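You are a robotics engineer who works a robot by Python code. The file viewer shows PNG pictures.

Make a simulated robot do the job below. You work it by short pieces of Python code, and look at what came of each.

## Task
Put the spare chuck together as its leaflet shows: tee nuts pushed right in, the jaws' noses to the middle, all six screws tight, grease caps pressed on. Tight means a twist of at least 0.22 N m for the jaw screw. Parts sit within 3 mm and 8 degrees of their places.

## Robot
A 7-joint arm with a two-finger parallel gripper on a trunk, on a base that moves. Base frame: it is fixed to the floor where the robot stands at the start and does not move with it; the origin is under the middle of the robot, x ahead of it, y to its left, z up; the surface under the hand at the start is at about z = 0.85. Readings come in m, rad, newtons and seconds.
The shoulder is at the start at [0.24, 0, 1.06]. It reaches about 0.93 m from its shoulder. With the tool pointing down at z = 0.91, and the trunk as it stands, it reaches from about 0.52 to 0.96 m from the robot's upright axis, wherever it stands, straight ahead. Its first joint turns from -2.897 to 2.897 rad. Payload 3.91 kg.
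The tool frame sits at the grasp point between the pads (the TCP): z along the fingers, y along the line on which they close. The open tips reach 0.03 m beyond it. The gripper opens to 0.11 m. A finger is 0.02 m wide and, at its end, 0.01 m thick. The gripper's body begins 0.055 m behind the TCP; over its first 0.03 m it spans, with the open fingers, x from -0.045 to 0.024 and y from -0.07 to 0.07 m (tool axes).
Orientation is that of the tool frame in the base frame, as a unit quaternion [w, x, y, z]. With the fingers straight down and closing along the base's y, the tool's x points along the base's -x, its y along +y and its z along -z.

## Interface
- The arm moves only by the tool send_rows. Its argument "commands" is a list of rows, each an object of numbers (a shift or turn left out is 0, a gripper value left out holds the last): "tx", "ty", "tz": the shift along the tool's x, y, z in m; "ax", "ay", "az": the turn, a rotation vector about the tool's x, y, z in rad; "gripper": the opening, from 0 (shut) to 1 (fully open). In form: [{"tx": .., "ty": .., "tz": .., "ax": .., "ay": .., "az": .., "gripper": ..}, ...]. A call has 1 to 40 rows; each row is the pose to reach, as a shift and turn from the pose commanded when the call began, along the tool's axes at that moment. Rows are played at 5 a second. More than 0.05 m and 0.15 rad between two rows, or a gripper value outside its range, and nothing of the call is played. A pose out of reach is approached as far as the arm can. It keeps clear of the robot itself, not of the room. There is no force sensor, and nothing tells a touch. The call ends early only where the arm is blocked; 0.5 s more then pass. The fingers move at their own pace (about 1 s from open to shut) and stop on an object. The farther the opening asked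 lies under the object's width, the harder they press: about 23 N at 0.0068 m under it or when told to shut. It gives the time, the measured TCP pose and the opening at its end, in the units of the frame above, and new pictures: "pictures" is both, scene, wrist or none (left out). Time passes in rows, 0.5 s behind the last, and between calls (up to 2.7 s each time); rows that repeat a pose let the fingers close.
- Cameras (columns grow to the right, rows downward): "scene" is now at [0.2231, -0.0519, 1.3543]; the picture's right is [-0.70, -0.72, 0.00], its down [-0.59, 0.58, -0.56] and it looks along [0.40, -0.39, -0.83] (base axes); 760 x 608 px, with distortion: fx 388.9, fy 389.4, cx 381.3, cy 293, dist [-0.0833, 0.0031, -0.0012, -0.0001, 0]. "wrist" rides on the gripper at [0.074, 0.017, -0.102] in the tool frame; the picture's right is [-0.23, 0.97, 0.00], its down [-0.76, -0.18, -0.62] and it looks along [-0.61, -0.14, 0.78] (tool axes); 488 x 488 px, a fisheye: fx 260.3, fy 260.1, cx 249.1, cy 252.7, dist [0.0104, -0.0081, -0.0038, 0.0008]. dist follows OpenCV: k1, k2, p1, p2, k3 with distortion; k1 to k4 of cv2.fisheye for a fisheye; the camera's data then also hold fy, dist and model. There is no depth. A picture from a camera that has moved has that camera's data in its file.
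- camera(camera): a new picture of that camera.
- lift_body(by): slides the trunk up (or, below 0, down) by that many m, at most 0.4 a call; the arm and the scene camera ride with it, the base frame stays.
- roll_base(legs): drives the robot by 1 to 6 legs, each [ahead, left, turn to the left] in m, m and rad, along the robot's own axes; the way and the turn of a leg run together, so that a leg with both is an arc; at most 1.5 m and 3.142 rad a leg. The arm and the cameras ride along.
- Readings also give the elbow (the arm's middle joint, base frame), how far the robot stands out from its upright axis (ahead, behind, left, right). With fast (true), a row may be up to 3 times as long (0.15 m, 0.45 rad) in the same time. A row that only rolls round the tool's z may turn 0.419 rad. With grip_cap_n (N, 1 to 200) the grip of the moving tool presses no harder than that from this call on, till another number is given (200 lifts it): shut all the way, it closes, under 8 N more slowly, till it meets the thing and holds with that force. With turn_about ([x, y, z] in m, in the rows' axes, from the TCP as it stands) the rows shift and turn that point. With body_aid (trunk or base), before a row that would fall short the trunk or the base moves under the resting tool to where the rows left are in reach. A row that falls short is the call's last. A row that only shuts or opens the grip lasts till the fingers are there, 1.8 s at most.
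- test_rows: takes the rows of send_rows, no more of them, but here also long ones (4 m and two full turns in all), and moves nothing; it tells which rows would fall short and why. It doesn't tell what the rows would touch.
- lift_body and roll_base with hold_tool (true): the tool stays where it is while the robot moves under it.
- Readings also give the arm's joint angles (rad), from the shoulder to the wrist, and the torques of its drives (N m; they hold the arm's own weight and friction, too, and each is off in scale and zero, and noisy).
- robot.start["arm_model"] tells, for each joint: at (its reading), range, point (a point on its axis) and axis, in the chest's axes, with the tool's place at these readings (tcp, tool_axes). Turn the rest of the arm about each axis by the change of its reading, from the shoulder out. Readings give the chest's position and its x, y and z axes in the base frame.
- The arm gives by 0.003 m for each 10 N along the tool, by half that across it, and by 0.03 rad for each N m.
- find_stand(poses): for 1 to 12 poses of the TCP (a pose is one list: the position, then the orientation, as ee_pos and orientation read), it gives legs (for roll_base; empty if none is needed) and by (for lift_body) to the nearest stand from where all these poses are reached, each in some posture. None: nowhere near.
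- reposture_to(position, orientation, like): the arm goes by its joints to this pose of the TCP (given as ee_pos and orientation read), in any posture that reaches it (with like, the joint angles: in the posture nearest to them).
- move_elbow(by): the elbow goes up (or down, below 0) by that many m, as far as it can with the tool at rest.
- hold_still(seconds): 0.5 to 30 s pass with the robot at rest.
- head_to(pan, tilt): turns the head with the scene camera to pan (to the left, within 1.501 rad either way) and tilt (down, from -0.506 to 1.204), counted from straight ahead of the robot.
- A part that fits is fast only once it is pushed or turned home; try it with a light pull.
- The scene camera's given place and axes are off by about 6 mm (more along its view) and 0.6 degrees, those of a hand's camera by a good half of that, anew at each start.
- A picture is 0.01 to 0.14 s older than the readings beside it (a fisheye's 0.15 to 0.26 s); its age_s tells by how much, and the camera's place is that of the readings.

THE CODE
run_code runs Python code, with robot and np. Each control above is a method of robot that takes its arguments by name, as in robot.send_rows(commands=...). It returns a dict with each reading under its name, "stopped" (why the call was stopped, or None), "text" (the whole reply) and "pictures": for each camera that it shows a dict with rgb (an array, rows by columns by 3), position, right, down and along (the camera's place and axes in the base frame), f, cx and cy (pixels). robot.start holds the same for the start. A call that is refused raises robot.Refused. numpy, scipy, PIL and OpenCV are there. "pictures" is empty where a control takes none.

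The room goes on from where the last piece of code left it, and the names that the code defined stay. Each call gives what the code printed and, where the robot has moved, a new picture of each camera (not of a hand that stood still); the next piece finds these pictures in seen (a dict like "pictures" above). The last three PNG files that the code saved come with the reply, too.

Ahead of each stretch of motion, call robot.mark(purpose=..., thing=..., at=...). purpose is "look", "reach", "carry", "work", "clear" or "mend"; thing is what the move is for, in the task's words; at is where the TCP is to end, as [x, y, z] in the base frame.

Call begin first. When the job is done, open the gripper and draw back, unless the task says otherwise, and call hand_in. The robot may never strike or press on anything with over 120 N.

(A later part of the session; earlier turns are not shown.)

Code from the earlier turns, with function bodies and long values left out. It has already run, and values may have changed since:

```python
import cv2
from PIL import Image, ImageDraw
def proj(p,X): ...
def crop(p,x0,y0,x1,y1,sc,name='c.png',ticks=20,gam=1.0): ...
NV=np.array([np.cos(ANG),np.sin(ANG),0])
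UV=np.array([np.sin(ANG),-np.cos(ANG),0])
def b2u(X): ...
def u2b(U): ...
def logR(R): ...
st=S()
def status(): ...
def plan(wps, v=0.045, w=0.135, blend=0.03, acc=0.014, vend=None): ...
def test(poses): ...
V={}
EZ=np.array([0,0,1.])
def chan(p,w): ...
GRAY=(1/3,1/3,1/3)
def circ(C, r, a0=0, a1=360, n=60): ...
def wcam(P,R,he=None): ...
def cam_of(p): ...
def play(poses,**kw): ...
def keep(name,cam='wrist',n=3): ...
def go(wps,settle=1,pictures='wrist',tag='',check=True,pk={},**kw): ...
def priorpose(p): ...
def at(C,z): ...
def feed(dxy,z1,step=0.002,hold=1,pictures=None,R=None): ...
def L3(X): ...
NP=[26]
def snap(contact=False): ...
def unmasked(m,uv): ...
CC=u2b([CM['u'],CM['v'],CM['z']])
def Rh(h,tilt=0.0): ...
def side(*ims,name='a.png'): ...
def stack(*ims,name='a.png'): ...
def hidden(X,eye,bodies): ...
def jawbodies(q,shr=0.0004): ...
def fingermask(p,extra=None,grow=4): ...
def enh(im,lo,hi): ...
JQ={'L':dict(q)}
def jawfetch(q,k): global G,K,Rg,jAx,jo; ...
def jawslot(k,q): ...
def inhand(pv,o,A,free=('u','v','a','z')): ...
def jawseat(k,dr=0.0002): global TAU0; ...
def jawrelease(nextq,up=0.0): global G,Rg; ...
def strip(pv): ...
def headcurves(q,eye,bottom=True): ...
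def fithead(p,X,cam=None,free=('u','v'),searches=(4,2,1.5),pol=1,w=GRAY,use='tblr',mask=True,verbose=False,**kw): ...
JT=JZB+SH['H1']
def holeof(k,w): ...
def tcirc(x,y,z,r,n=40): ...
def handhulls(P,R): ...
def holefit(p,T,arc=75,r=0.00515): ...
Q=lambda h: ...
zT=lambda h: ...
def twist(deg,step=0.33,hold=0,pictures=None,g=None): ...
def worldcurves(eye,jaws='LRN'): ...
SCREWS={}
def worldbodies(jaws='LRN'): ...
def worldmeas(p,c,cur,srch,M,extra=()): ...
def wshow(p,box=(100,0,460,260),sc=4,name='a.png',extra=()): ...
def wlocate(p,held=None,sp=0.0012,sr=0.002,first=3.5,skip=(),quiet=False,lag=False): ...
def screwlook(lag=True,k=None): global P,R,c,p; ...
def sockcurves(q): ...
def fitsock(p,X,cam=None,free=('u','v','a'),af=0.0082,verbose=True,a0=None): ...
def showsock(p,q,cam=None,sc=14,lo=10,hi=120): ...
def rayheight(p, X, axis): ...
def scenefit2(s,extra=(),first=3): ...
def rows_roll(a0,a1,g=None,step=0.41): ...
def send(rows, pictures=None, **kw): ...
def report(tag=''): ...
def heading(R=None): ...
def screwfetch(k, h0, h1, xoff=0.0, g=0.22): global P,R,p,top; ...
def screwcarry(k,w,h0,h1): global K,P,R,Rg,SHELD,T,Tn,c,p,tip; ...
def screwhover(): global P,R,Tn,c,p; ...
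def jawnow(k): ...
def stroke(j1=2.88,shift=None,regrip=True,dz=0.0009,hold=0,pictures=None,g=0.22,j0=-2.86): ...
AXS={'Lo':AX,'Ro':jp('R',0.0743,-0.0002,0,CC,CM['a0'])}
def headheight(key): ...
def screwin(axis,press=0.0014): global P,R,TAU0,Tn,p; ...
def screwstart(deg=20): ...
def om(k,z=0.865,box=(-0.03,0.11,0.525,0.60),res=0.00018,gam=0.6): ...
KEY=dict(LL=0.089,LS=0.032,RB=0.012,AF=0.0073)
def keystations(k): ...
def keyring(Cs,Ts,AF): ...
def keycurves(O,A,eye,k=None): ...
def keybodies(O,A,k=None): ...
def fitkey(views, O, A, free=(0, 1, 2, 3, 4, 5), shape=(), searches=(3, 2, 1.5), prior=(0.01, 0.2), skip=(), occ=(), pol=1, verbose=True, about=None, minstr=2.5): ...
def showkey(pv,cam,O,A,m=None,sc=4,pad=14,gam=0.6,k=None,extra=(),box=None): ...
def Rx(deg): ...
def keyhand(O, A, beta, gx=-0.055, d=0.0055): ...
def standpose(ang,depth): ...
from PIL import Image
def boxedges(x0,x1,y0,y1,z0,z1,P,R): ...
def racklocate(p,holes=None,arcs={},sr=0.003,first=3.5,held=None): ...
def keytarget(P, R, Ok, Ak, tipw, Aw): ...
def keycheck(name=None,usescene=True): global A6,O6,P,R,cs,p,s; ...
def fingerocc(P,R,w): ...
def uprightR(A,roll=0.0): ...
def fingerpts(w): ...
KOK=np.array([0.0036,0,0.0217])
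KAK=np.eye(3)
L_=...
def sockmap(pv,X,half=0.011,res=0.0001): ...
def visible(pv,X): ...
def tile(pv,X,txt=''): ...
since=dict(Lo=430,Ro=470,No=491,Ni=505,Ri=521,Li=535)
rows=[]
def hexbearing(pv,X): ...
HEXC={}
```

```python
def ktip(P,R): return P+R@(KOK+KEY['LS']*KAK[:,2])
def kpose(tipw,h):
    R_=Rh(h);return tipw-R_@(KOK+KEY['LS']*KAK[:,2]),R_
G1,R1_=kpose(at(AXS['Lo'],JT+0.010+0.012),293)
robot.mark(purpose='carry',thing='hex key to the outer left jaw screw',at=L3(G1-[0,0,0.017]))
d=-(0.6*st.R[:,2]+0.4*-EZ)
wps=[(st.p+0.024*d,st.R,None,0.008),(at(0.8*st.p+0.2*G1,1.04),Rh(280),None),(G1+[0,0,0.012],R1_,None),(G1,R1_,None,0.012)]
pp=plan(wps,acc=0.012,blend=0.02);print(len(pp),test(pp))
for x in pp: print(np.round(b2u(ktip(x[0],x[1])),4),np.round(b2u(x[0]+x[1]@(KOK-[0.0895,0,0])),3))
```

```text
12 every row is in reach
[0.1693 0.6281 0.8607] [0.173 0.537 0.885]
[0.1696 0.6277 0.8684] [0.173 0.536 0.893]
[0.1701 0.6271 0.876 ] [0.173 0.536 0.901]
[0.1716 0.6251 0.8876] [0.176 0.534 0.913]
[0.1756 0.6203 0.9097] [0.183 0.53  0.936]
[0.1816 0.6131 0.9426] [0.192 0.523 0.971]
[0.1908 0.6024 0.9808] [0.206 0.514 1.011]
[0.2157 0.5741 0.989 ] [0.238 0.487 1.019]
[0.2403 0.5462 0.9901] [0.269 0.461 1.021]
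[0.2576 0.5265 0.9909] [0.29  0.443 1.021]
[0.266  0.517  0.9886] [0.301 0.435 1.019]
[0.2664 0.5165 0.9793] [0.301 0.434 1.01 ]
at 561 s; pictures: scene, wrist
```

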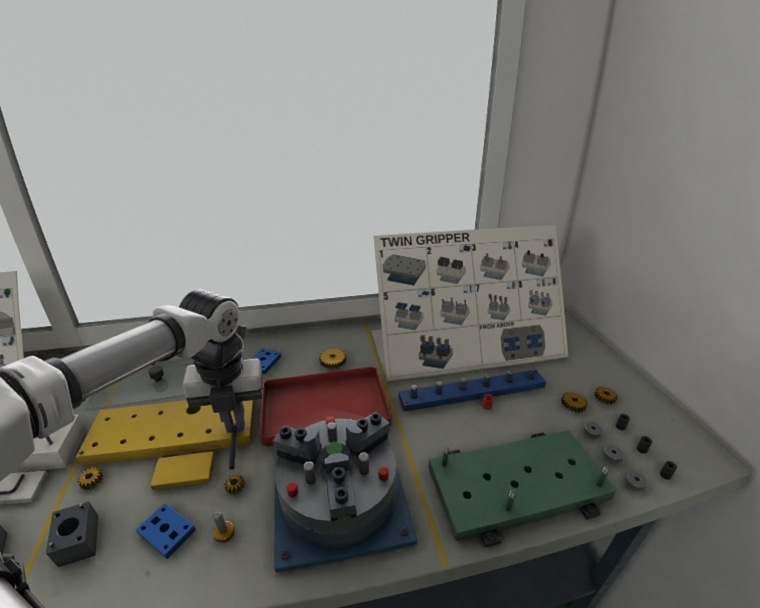

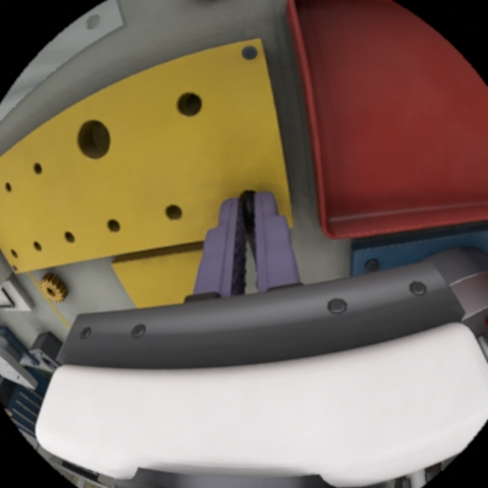

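```python
r=go([(st.p+0.032*d,st.R,None,0.008)],settle=1,acc=0.008,pictures='both');report()
tc=wcam(np.zeros(3),np.eye(3))
p=snap();M=fingermask(p,grow=1);P,R=racklocate(p,held=keybodies(KOK,KAK));c=cam_of(p)
s=keep('S_k%d'%NP[0],'scene');cs=scenefit2(s,handhulls(P,R))
O9,A9,_,ms=fitkey([(p,c,M),(s,cs,None)],P+R@KOK,R@KAK,searches=(3,2,1.5),prior=(0.0007,0.0003,0.0005,0.03,0.02,0.03),about=(-0.007,0,0.002),occ=fingerocc(P,R,st.w))
print('in tool',np.round(R.T@(O9-P)*1e3,2),np.degrees(logR(R.T@A9)),'tip',np.round(R.T@(O9+KEY['LS']*A9[:,2]-P)*1e3,2))
side(showkey(p,c,O9,A9,ms[0],sc=14,box=[225,170,275,235]),showkey(s,cs,O9,A9,ms[1],sc=14,pad=10),name='a.png')
```

```text
t 562.3 j7 -0.609 tau7 0.13 z 0.9387 (err 1.7) rot err [-4.8  3.  -5.3] F [0.1 0.4 0.3] w 0.0077
racklocate holes 4 med 0.14 d uvz [ 1.   0.7 -2.5] [ 2.2  0.  -0.9]
scene fit n 424 med 0.28 [ 1.4  1.4 -2.8 -5.2 -0.  -1.8]
  key fit [  0.39  -0.12  -0.71 -17.31 -21.47   6.31] n 82 med 0.20
in tool [ 4.03 -0.11 21.14] [-0.9915 -1.2299  0.3613] tip [ 3.37  0.42 51.63]
at 562 s; pictures: scene, wrist, a.png
```

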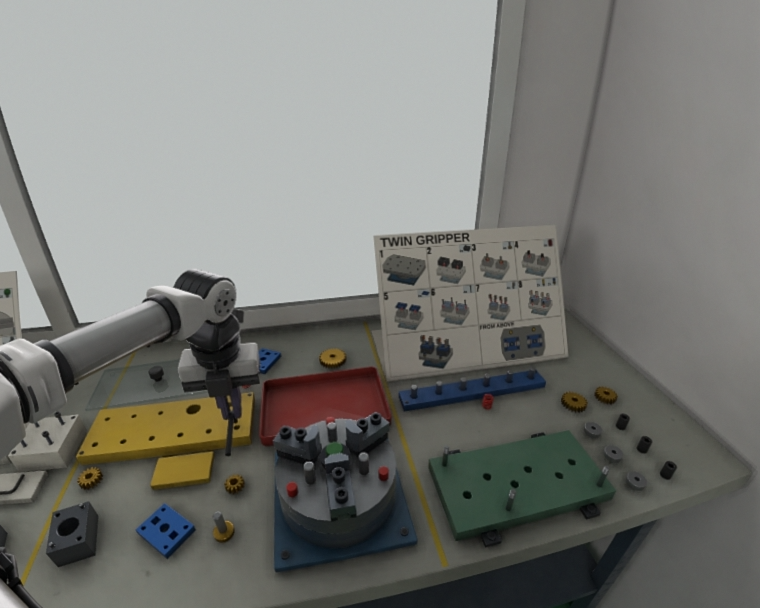

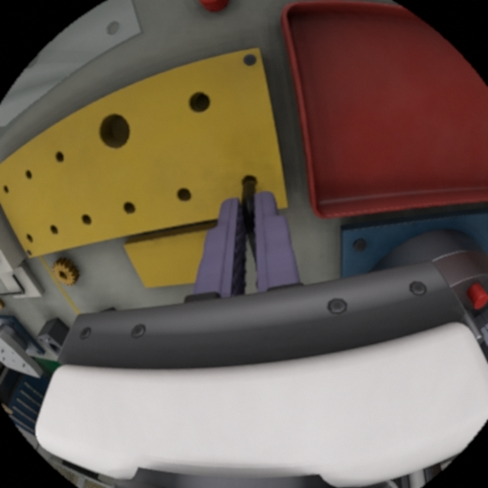

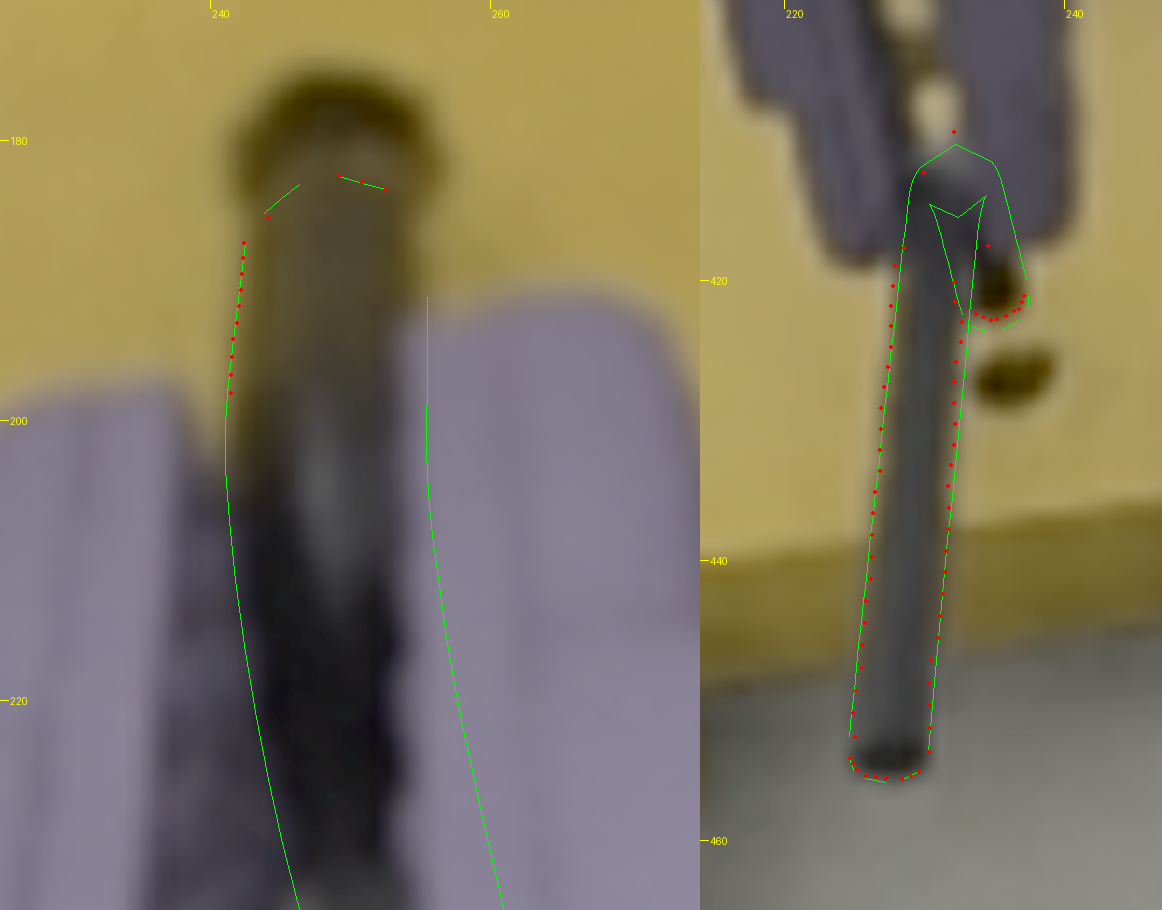

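```python
r=go([(u2b([0.205,0.583,1.042]),Rh(281),None)],settle=1,acc=0.014,pictures='both');report()
p=snap();M=fingermask(p,grow=1);P,R=priorpose(p)
s=keep('S_k%d'%NP[0],'scene');cs=scenefit2(s,handhulls(P,R))
Oq,Aq,_,ms=fitkey([(p,tc,M)],KOK,KAK,searches=(4,2,1.5),prior=(0.001,0.0002,0.0003,0.03,0.02,0.01),about=(-0.007,0,0.002),occ=fingerocc(np.zeros(3),np.eye(3),st.w))
print('wrist: in tool',np.round(Oq*1e3,2),np.degrees(logR(Aq)),'tip',np.round((Oq+KEY['LS']*Aq[:,2])*1e3,2))
O9,A9,_,ms2=fitkey([(s,cs,None)],P+R@KOK,R@KAK,searches=(3,2,1.5),prior=(0.001,0.001,0.0005,0.03,0.02,0.03),about=(-0.007,0,0.002),occ=fingerocc(P,R,st.w))
print('scene: in tool',np.round(R.T@(O9-P)*1e3,2),np.degrees(logR(R.T@A9)),'tip',np.round(R.T@(O9+KEY['LS']*A9[:,2]-P)*1e3,2))
side(showkey(p,tc,Oq,Aq,ms[0],sc=14,box=[225,170,275,235]),showkey(s,cs,O9,A9,ms2[0],sc=14,pad=10),name='a.png')
```

```text
t 563.6 j7 -0.831 tau7 0.14 z 1.0436 (err 1.6) rot err [-3.3  3.   0.5] F [0.2 0.6 1. ] w 0.0077
scene fit n 421 med 0.28 [ 1.2  1.7 -2.2 -5.4  0.7 -0.8]
  key fit [  0.08   0.06   0.02 -18.     3.09   1.21] n 16 med 0.05
wrist: in tool [ 3.67  0.03 21.7 ] [-1.0314  0.177   0.0693] tip [ 3.77  0.58 52.19]
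  key fit [ -0.63   0.34   0.19 -36.05   6.41   5.67] n 64 med 0.17
scene: in tool [ 2.95  0.31 21.84] [-2.0657  0.3671  0.3251] tip [ 3.15  1.41 52.32]
at 564 s; pictures: scene, wrist, a.png
```

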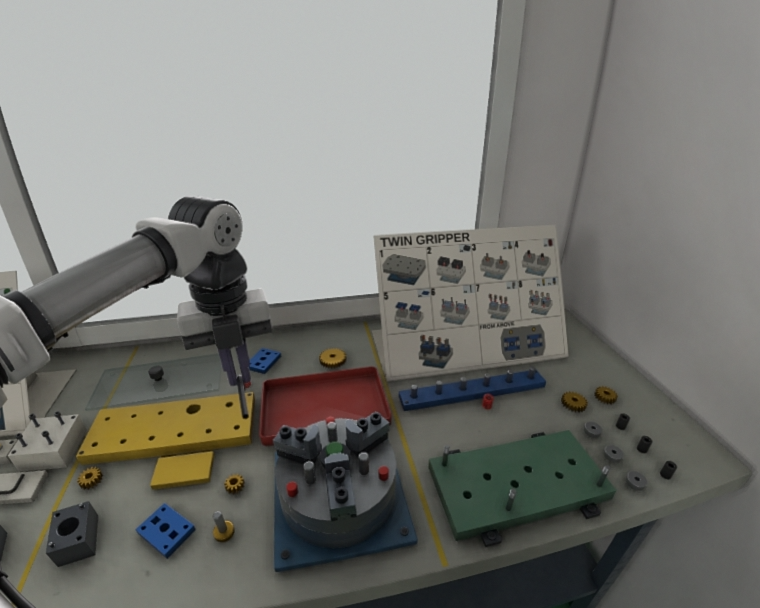

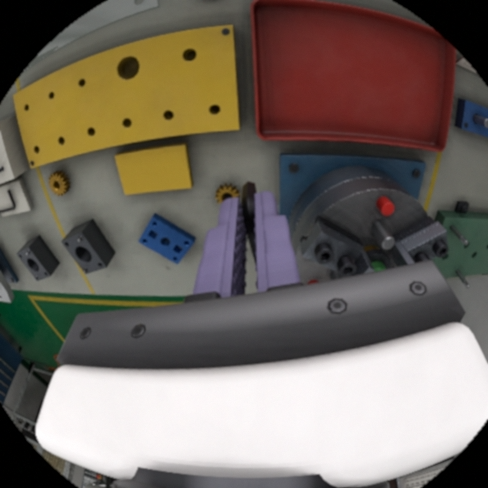

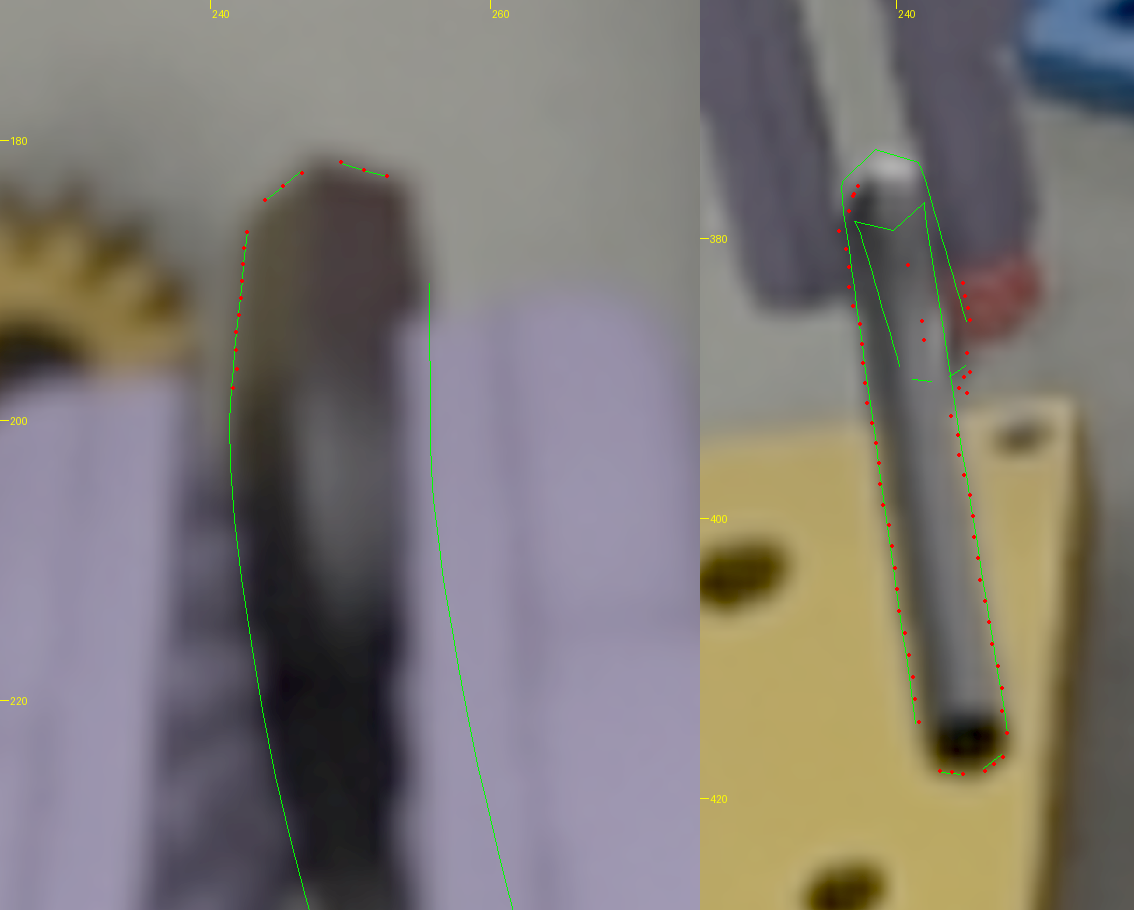

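```python
KOK,KAK=Oq.copy(),Aq.copy();KREF=p
G1,R1_=kpose(at(AXS['Lo'],JT+0.010+0.006),293)
r=go([(G1+[0,0,0.012],R1_,None),(G1,R1_,None,0.008)],settle=2,acc=0.012,blend=0.012,pictures='both');status()
TAU0=np.array(st.last['joint torques'])
def keyheld(): return keybodies(KOK,KAK,dict(KEY,AF=0.0095))
def ksee(k,contact=False,lag=False,name='a.png',show=True,skip=()):
    global p,P,R
    p=snap(contact);P,R=wlocate(p,held=keyheld(),lag=lag,skip=skip);T=ktip(P,R)
    print('tip - axis',np.round(b2u(T-AXS[k])[:2]*1e3,2),'tip over jaw %.2f'%((T[2]-JT)*1e3),'heading %.1f'%(heading(R)%360),'lean',np.round(b2u(R@KAK[:,2])[:2]*1e3,1))
    if show: wshow(p,box=(150,120,380,290),sc=5,name=name,extra=[X for X,N in keycurves(P+R@KOK,R@KAK,cam_of(p)['position']).values()][1:]+[circ(SCREWS[k],0.008)])
    return b2u(T-AXS[k])[:2]
e=ksee('Lo')
```

```text
t 565.7 stopped None | uvz [0.2684 0.5129 1.0271] err mm [-0.6 -0.8  1.6] rot mrad [-3.6  2.6  1.2] w 0.0077 
 q [-1.157  1.895  1.302  2.005  1.161  1.658 -1.314] base [-0.3044, -0.1305, -0.729] chest z 1.0597 elbow [0.0065 0.2668 1.1828]
wlocate W168 n 240 med 0.28 uvz [0.2684 0.5126 1.0268] d [-0.4 -0.   0.7 -0.1 -0.  -0.6]
tip - axis [ 1.16 -0.13] tip over jaw 17.32 heading 293.0 lean [18.6 10.8]
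at 566 s; pictures: scene, wrist, a.png
```

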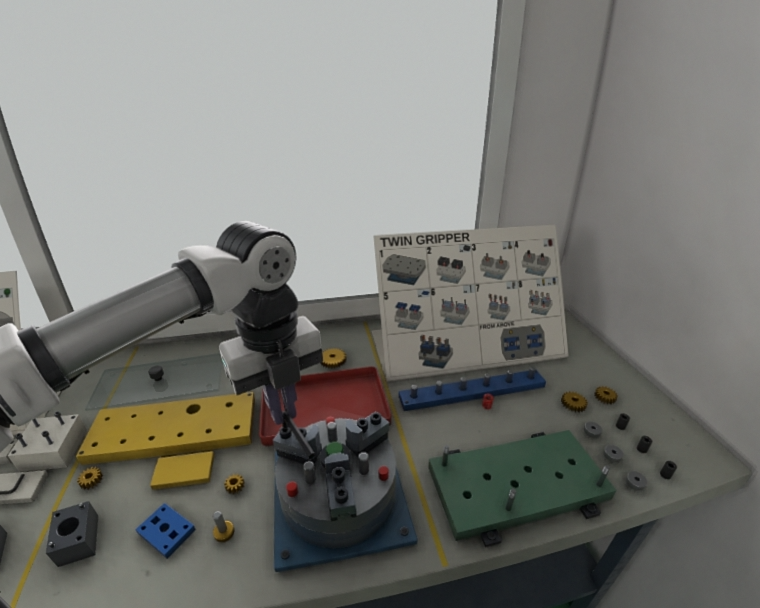

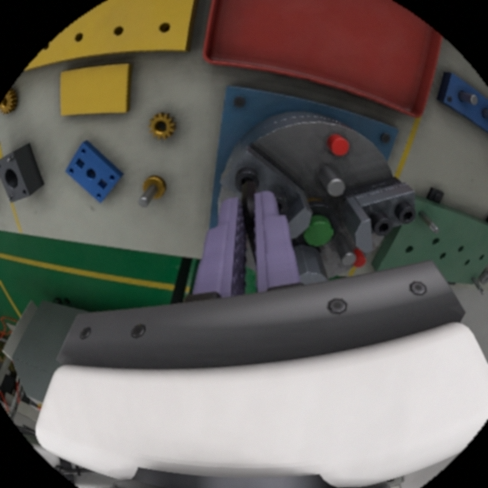

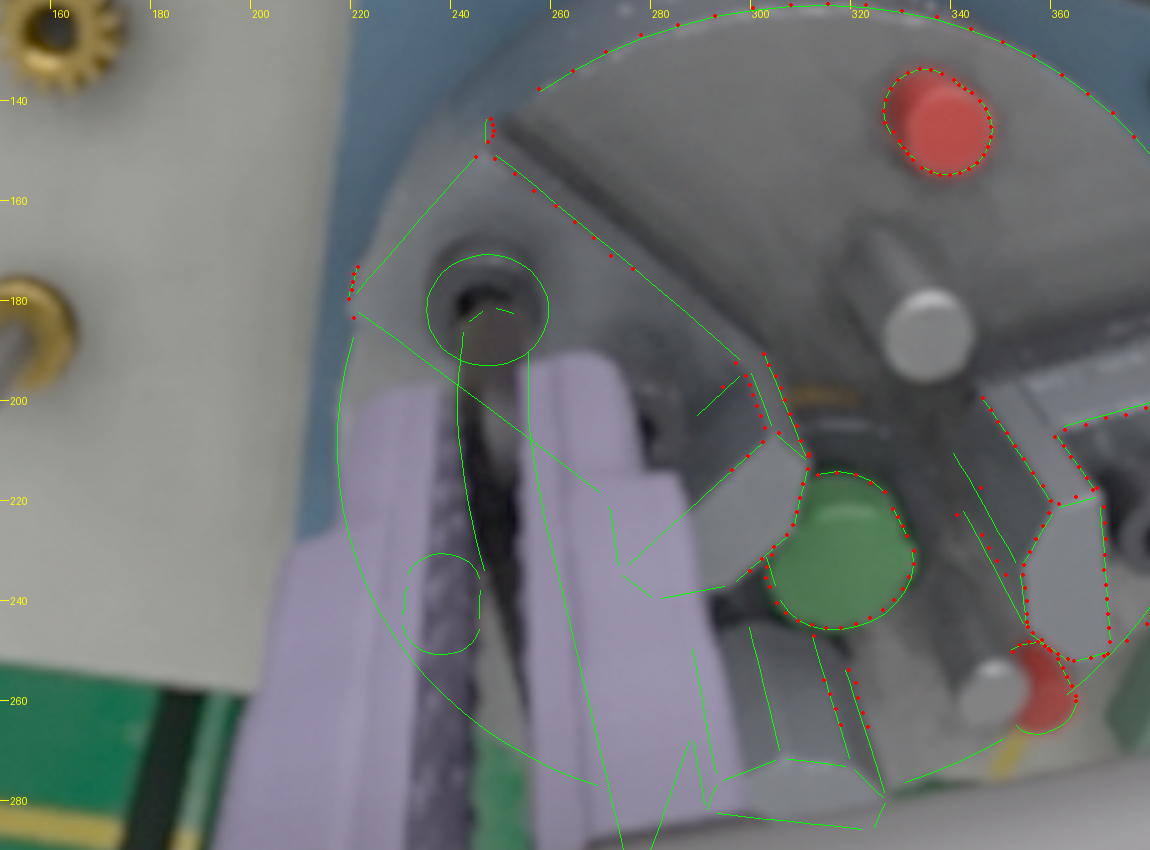

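```python
for k,d_ in dict(Lo=(-0.55,0.35),Ro=(0.15,0.4),No=(0.05,0.3),Li=(-0.2,0.3)).items():
    AXS[k]=AXS[k]+u2b(np.r_[np.array(d_)*1e-3,0]);SCREWS[k]=at(AXS[k],SCREWS[k][2])
e=b2u(ktip(P,R)-AXS['Lo'])[:2];print(e*1e3)
F=feed(-e,st.p[2]-(ktip(P,R)[2]-JT-0.0115),step=0.003,hold=2,pictures='wrist')
e=ksee('Lo')
```

```text
[ 1.7055 -0.4835]
feed z cmd 1.0196 read 1.0214 (err 1.8) F [0.1 0.4 0.1] w 0.0077
wlocate W169 n 232 med 0.33 uvz [0.2658 0.5136 1.0206] d [ 0.1 -0.6 -0.1  1.  -0.2  2.5]
tip - axis [-0.96  0.55] tip over jaw 11.17 heading 293.2 lean [17.4 11.3]
at 567 s; pictures: scene, wrist, a.png
```

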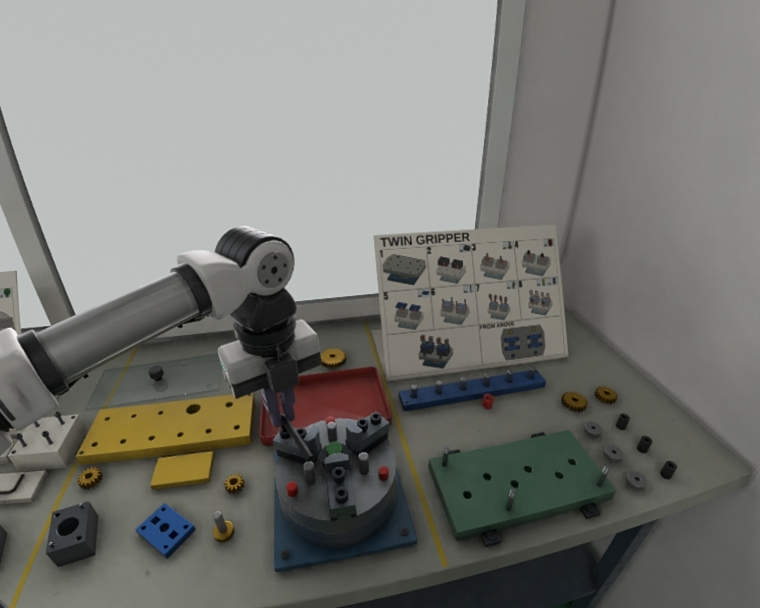

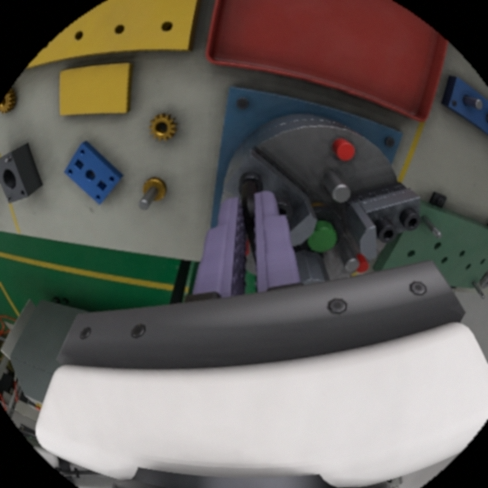

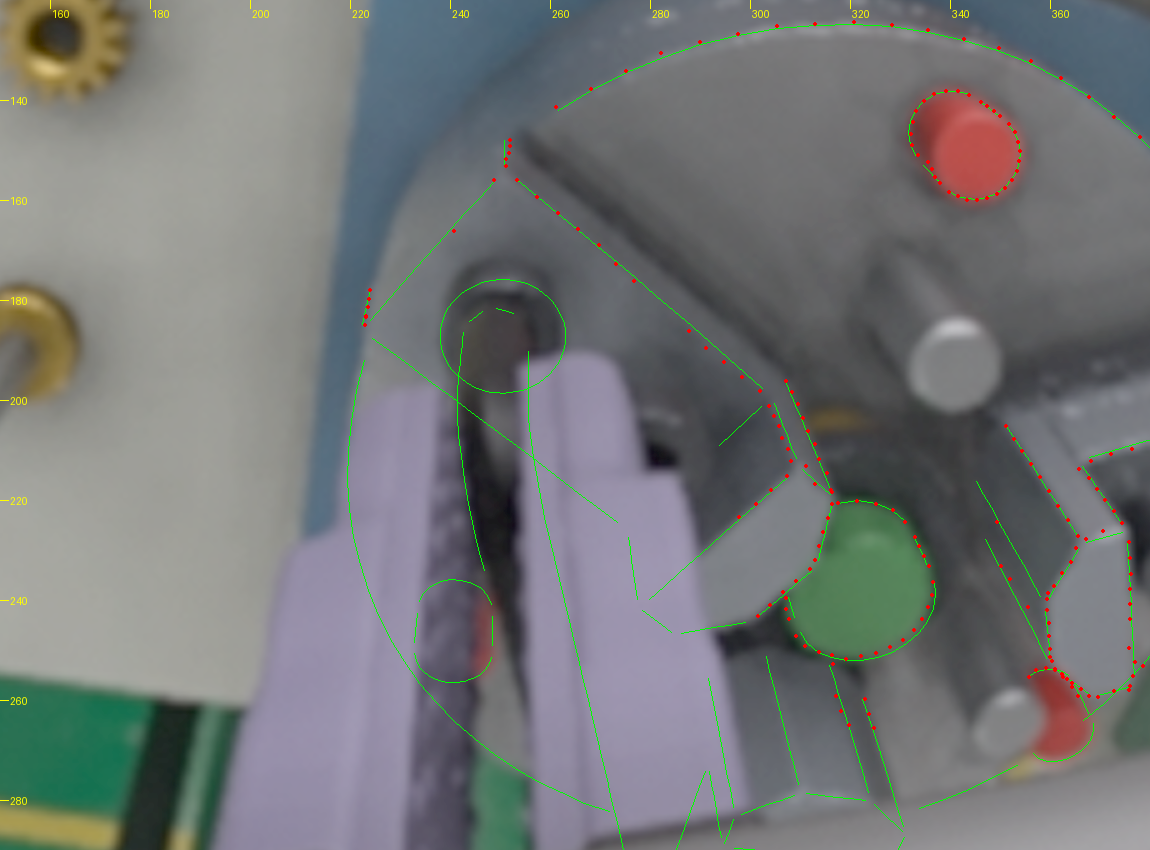

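```python
robot.mark(purpose='work',thing='outer left jaw screw: tighten with the hex key',at=L3(st.p-[0,0,0.006]))
F=feed(-0.8*e,st.p[2]-0.0045,step=0.0012,hold=2,pictures='wrist');report()
e=ksee('Lo',contact=True)
```

```text
feed z cmd 1.0151 read 1.0218 (err 6.7) F [-0.3 -0.1  9.6] w 0.0077
 t 567.9 j7 -1.314 tau7 0.12 z 1.0218 (err 6.7) rot err [-7.2  5.3 -3.2] F [-0.3 -0.1  9.6] w 0.0077
wlocate W170 n 235 med 0.37 uvz [0.2662 0.5131 1.0198] d [ 0.9 -0.1 -1.2  1.3 -0.6  2.3]
tip - axis [-0.47  0.29] tip over jaw 10.38 heading 293.3 lean [18.2 17.2]
at 568 s; pictures: scene, wrist, a.png
```

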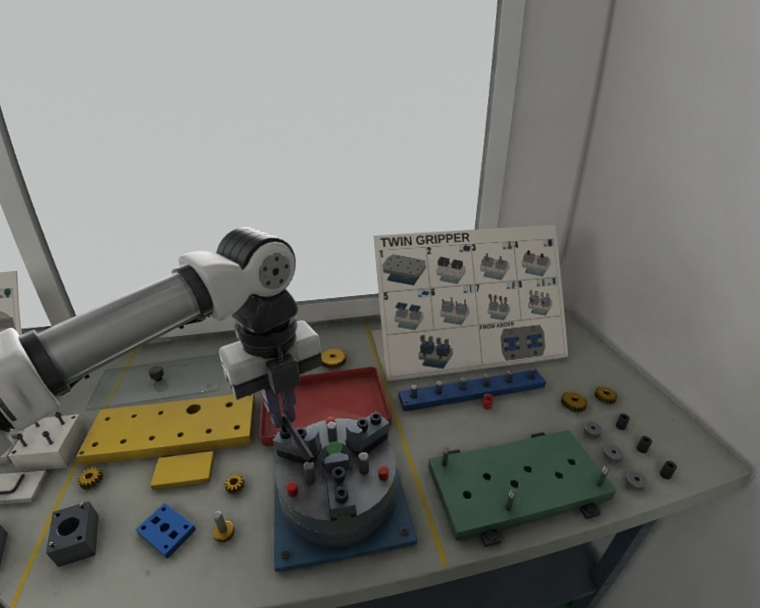

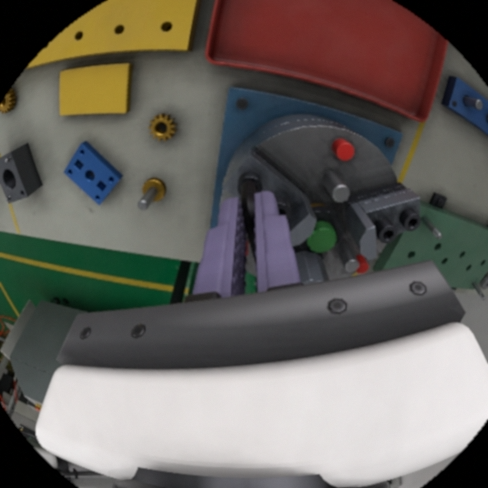

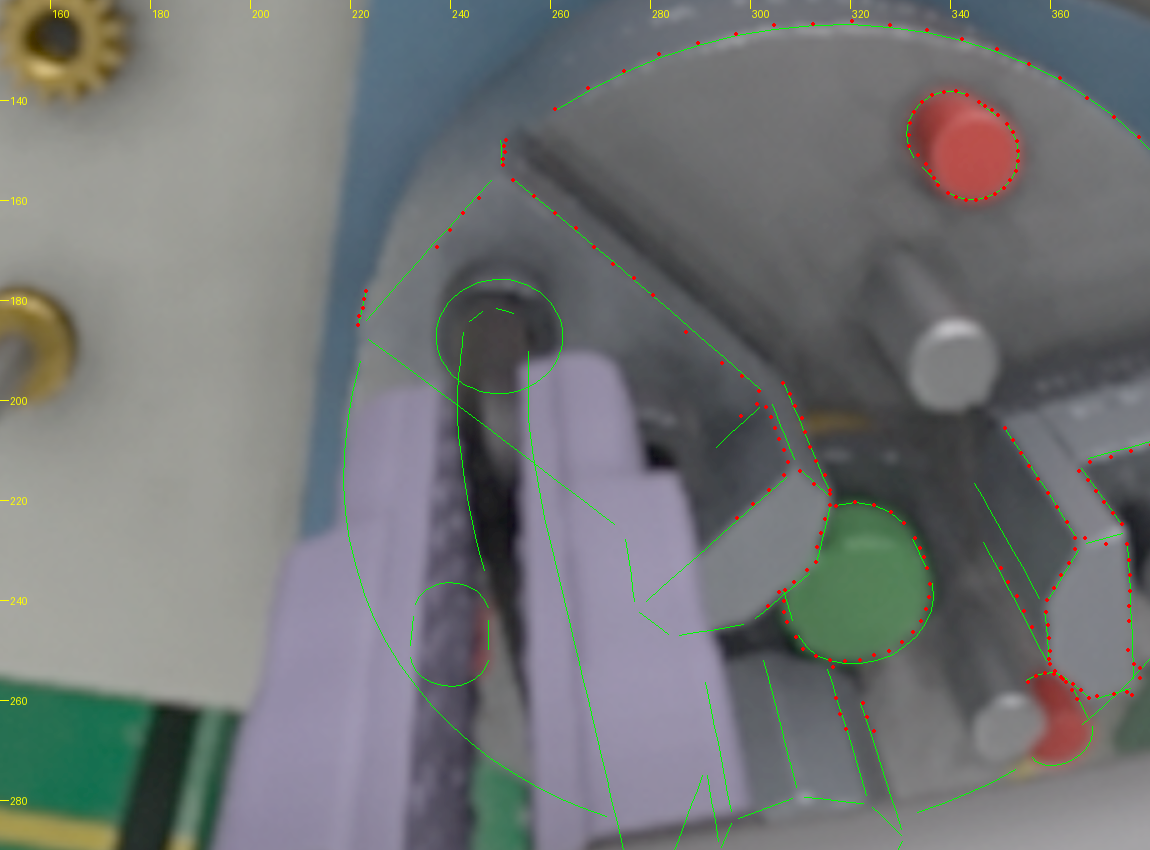

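```python
box=(228,165,272,205)
def kcrop(pv,k='Lo',lo=10,hi=90,sc=13,box=box):
    im=enh(crop(pv,*box,sc,None,10),lo,hi);d=ImageDraw.Draw(im)
    for n,(X,N) in keycurves(KOK,KAK,tc['position']).items():
        if n.startswith(('tipS','short')): d.line([tuple(q) for q in (proj(tc,X)-box[:2])*sc],fill=(0,255,0))
    if 'pose' in pv:
        for r_ in(0.008,0.0047): d.line([tuple(q) for q in (proj(cam_of(pv),circ(SCREWS[k],r_))-box[:2])*sc],fill=(255,80,80))
    return im
stack(side(*[enh(crop(V[n],*box,13,None,10),10,90) for n in('W168','W169','W170')],name=None),side(*[kcrop(V[n]) for n in('W168','W169','W170')],name=None),name='b.png')
```

```text
at 568 s; pictures: b.png
```

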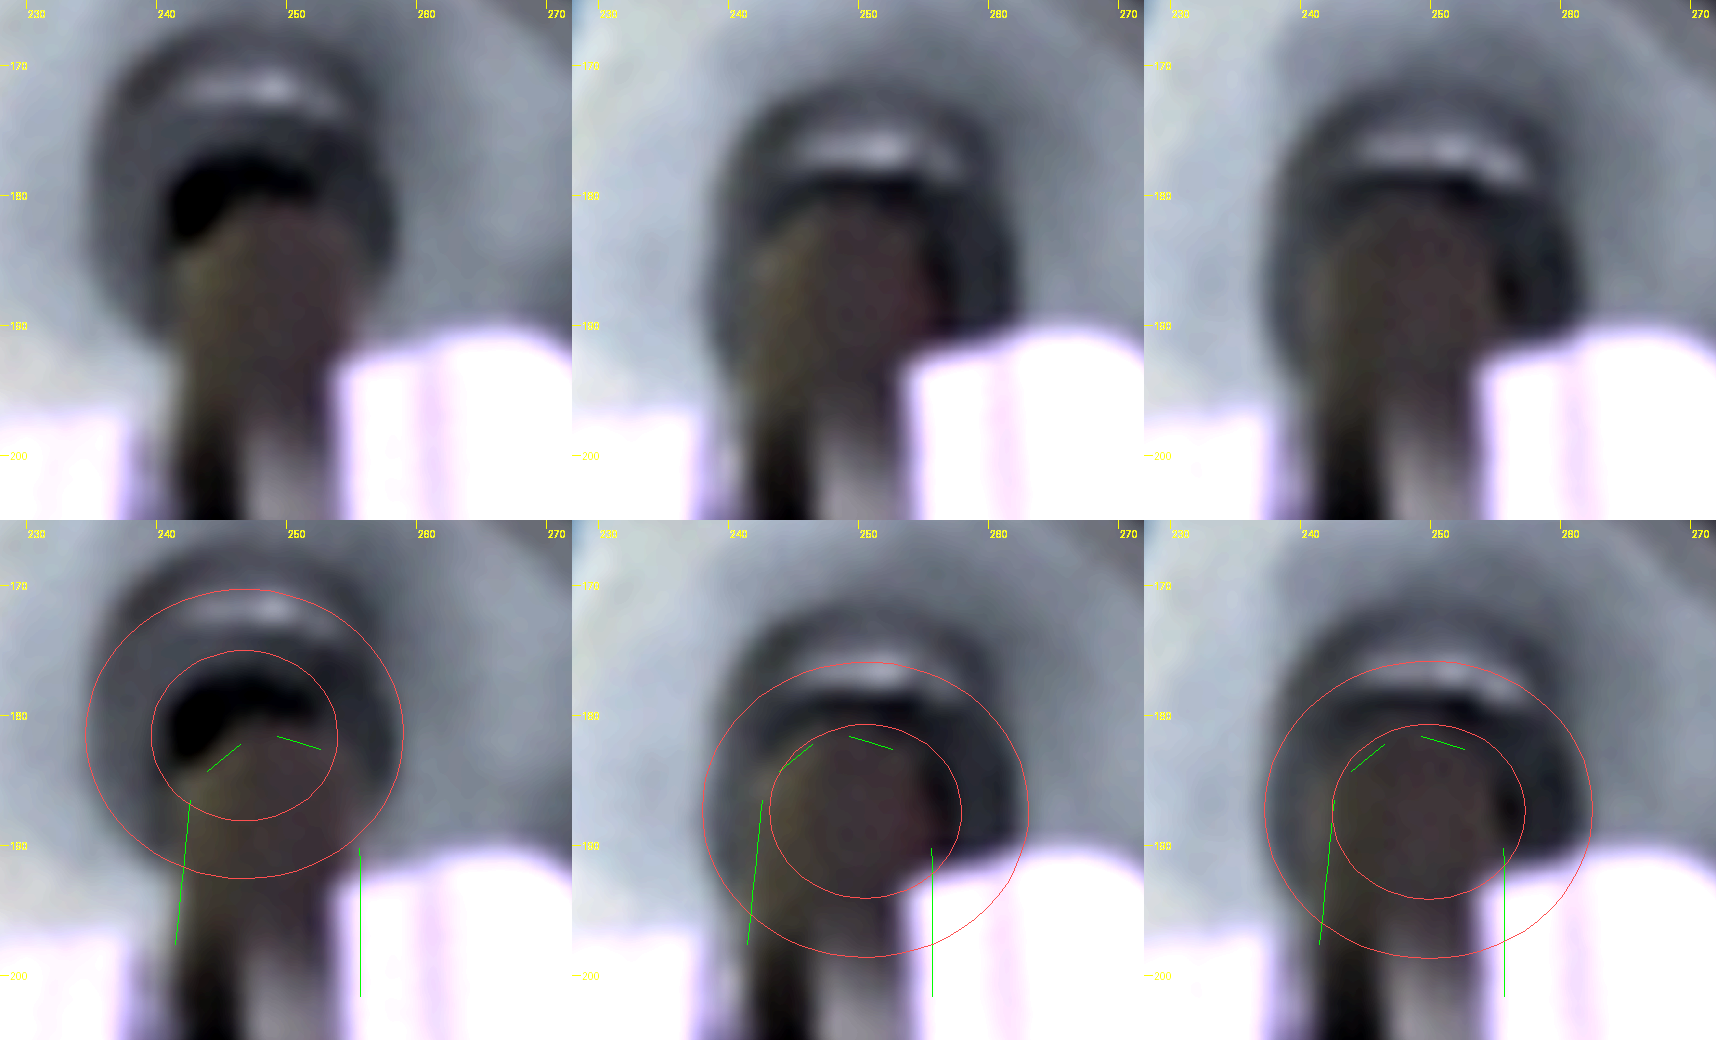

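```python
def kcur(): return ktip(st.p,st.R),heading()%360
def krow(T,h,g=None):
    G_,R_=kpose(T,h);return (G_,R_,g)
def d3(du=0,dv=0,dz=0): return u2b(np.array([du,dv,dz])*1e-3)
T0,h0=kcur();print(h0,np.round(logR(Rh(h0).T@st.R)*1e3,2))
r=play([krow(T0+d3(0,0,2.6),h0),krow(T0+d3(0.4,-0.15,2.8),h0+6),krow(T0+d3(0.8,-0.3,2.6),h0-6),krow(T0+d3(0.8,-0.3,2.2),h0),krow(T0+d3(0.8,-0.3,2.0),h0),krow(T0+d3(0.8,-0.3,2.0),h0)]);report()
e=ksee('Lo',contact=True,show=False);side(kcrop(p),enh(crop(p,*box,13,None,10),10,90),name='a.png')
```

```text
293.0 [0. 0. 0.]
 t 569.2 j7 -1.312 tau7 0.03 z 1.0186 (err 1.5) rot err [-3.3  4.6  0.7] F [0.7 0.3 0.5] w 0.0077
wlocate W171 n 232 med 0.32 uvz [0.2671 0.5117 1.0187] d [-0.7 -0.3  1.  -0.1  0.5 -2. ]
tip - axis [ 0.37 -1.23] tip over jaw 9.28 heading 292.9 lean [16.9 14. ]
at 569 s; pictures: scene, wrist, a.png
```

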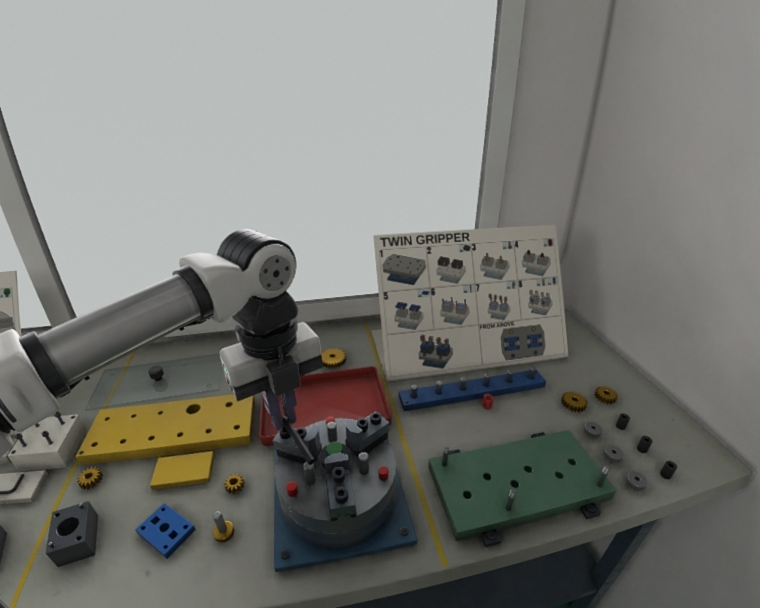

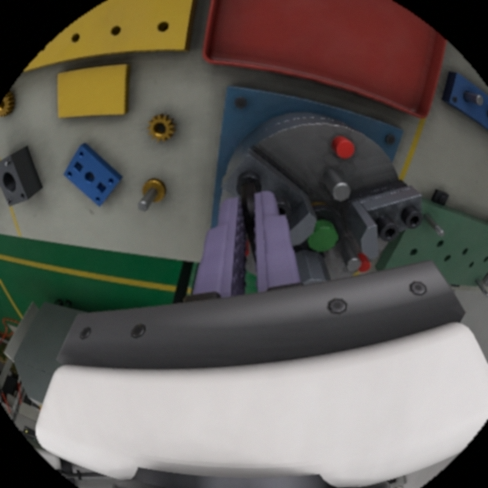

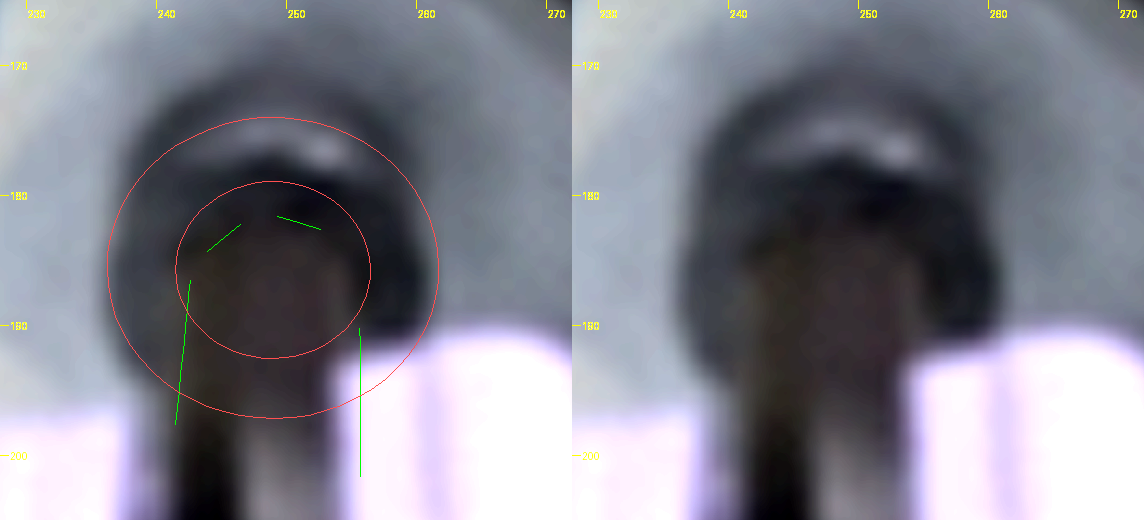

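```python
F=feed(None,st.p[2]-0.0038,step=0.0013,hold=2,pictures='wrist');report()
e=ksee('Lo',contact=True,show=False);side(kcrop(p),enh(crop(p,*box,13,None,10),10,90),name='a.png')
```

```text
feed z cmd 1.0133 read 1.0152 (err 1.9) F [0.3 0.2 0.1] w 0.0077
 t 570.3 j7 -1.314 tau7 0.07 z 1.0152 (err 1.9) rot err [-1.3  4.3  0.7] F [0.3 0.2 0.1] w 0.0077
wlocate W172 n 221 med 0.31 uvz [0.2671 0.5126 1.0146] d [ 0.1  0.4 -0.2  1.  -0.1  1.9]
tip - axis [ 0.2  -0.39] tip over jaw 5.11 heading 293.1 lean [14.5 13.5]
at 570 s; pictures: scene, wrist, a.png
```

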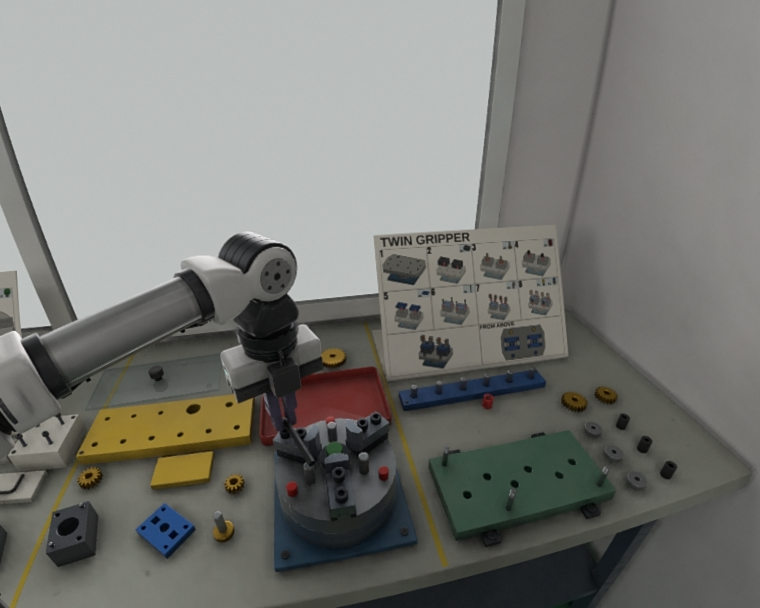

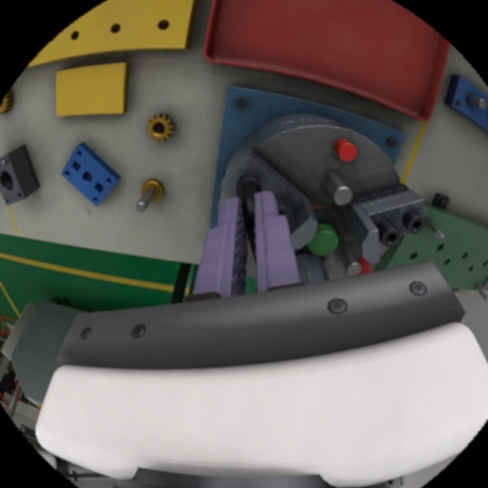

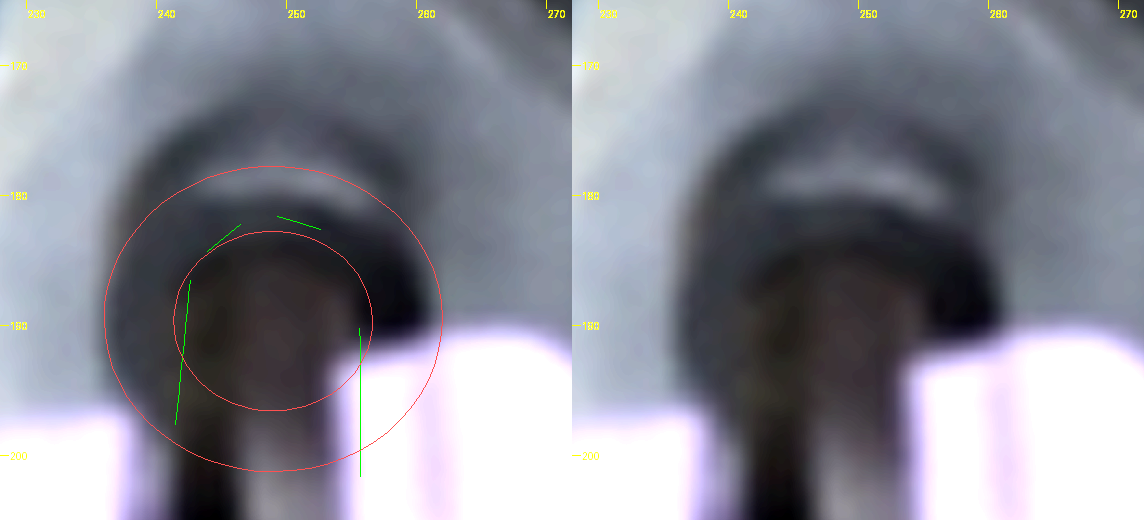

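```python
def taus(n=8):
    T=[]
    for i in range(n):
        r=robot.camera(camera='wrist')
        if 'joint torques' in r: T.append(r['joint torques'])
    return np.array(T)
Tq=taus();print(Tq.shape,Tq.mean(0) if len(Tq) else '',Tq.std(0) if len(Tq) else '')
def kturn(deg,step=8,hold=1,dz=0.0,dxy=(0,0),pictures='wrist'):
    T0,h0=kcur();n=int(np.ceil(abs(deg)/step-1e-6));pp=[krow(T0+d3(dxy[0]*min(1,(i+1)/2),dxy[1]*min(1,(i+1)/2),dz*(i+1)/n),h0-deg*(i+1)/n) for i in range(n)];pp+=[pp[-1]]*hold
    r=play(pp,pictures=pictures);report('turn %+.0f to %.0f:'%(deg,(h0-deg)%360));return r
r=kturn(20,step=7)
Tq=taus();print(Tq.mean(0) if len(Tq) else '')
```

```text
(0,)  
turn +20 to 273: t 571.3 j7 -0.990 tau7 0.21 z 1.0154 (err 2.1) rot err [ 1.9 -0.7 -6.9] F [-0.8 -0.5 -0.3] w 0.0077
at 571 s; pictures: scene, wrist
```

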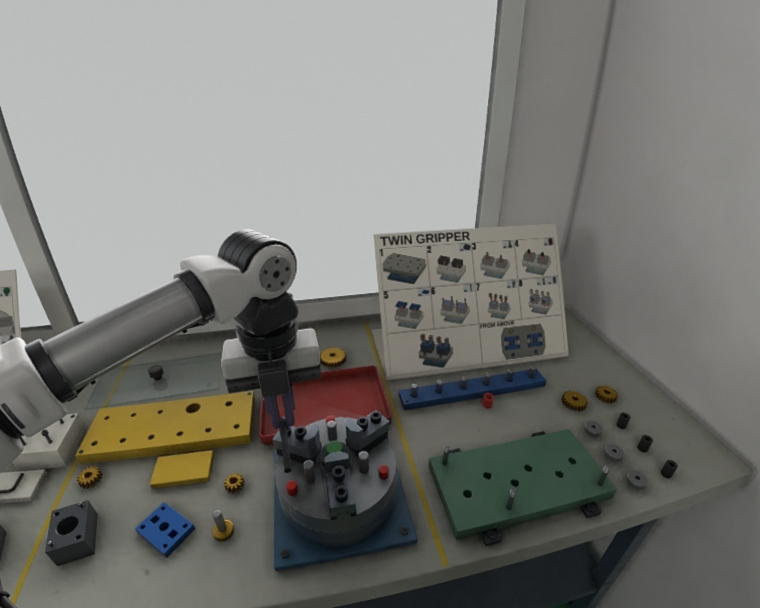

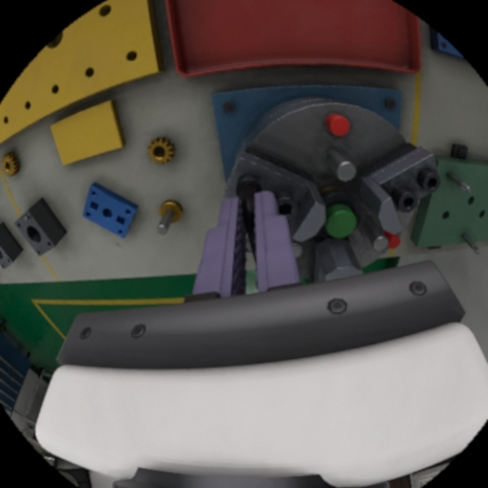

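```python
def keyscene(P,R,name=None):
    s=keep('S_k%d'%NP[0],'scene');cs=scenefit2(s,handhulls(P,R)+keybodies(P+R@KOK,R@KAK,dict(KEY,AF=0.012)))
    O_,A_,_,ms=fitkey([(s,cs,None)],P+R@KOK,R@KAK,free=(3,4,5),searches=(4,2,1.5),prior=(0.001,0.001,0.001,0.01,0.03,0.1),about=(0,0,0.005),occ=fingerocc(P,R,st.w)+handhulls(P,R)[:1],skip=('tipS','short','bend'),pol=0,verbose=False)
    print('  key turn in hand (deg)',np.round(np.degrees(logR((R@KAK).T@A_)),2))
    if name: showkey(s,cs,O_,A_,ms[0],sc=12,pad=12).save(name)
e=ksee('Lo',contact=True,show=False);keyscene(P,R,'b.png')
r=kturn(10,step=5)
e=ksee('Lo',contact=True,show=False);keyscene(P,R,'a.png')
```

```text
wlocate W173 n 132 med 0.66 uvz [0.2669 0.5149 1.015 ] d [ 1.8 -1.9 -0.1  0.1 -0.7  0.8]
tip - axis [1.2 1.8] tip over jaw 5.51 heading 273.4 lean [14.3  3.3]
scene fit n 412 med 0.26 [ 1.3  1.2 -2.  -4.5  0.1 -1.5]
  key turn in hand (deg) [-0.13  2.38  0.33]
turn +10 to 263: t 572.2 j7 -0.813 tau7 0.18 z 1.0143 (err 1.0) rot err [0.8 1.8 1.7] F [-0.2  0.5 -0.2] w 0.0077
wlocate W174 n 334 med 0.35 uvz [0.2656 0.513  1.0145] d [ 0.3 -0.8 -0.   0.9  0.   3.6]
tip - axis [ 0.72 -0.21] tip over jaw 4.98 heading 263.2 lean [17.5  1.5]
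scene fit n 398 med 0.26 [ 1.2  1.2 -2.4 -4.7  0.  -0.8]
  key turn in hand (deg) [-0.01  0.44 -0.15]
at 572 s; pictures: scene, wrist, b.png, a.png
```

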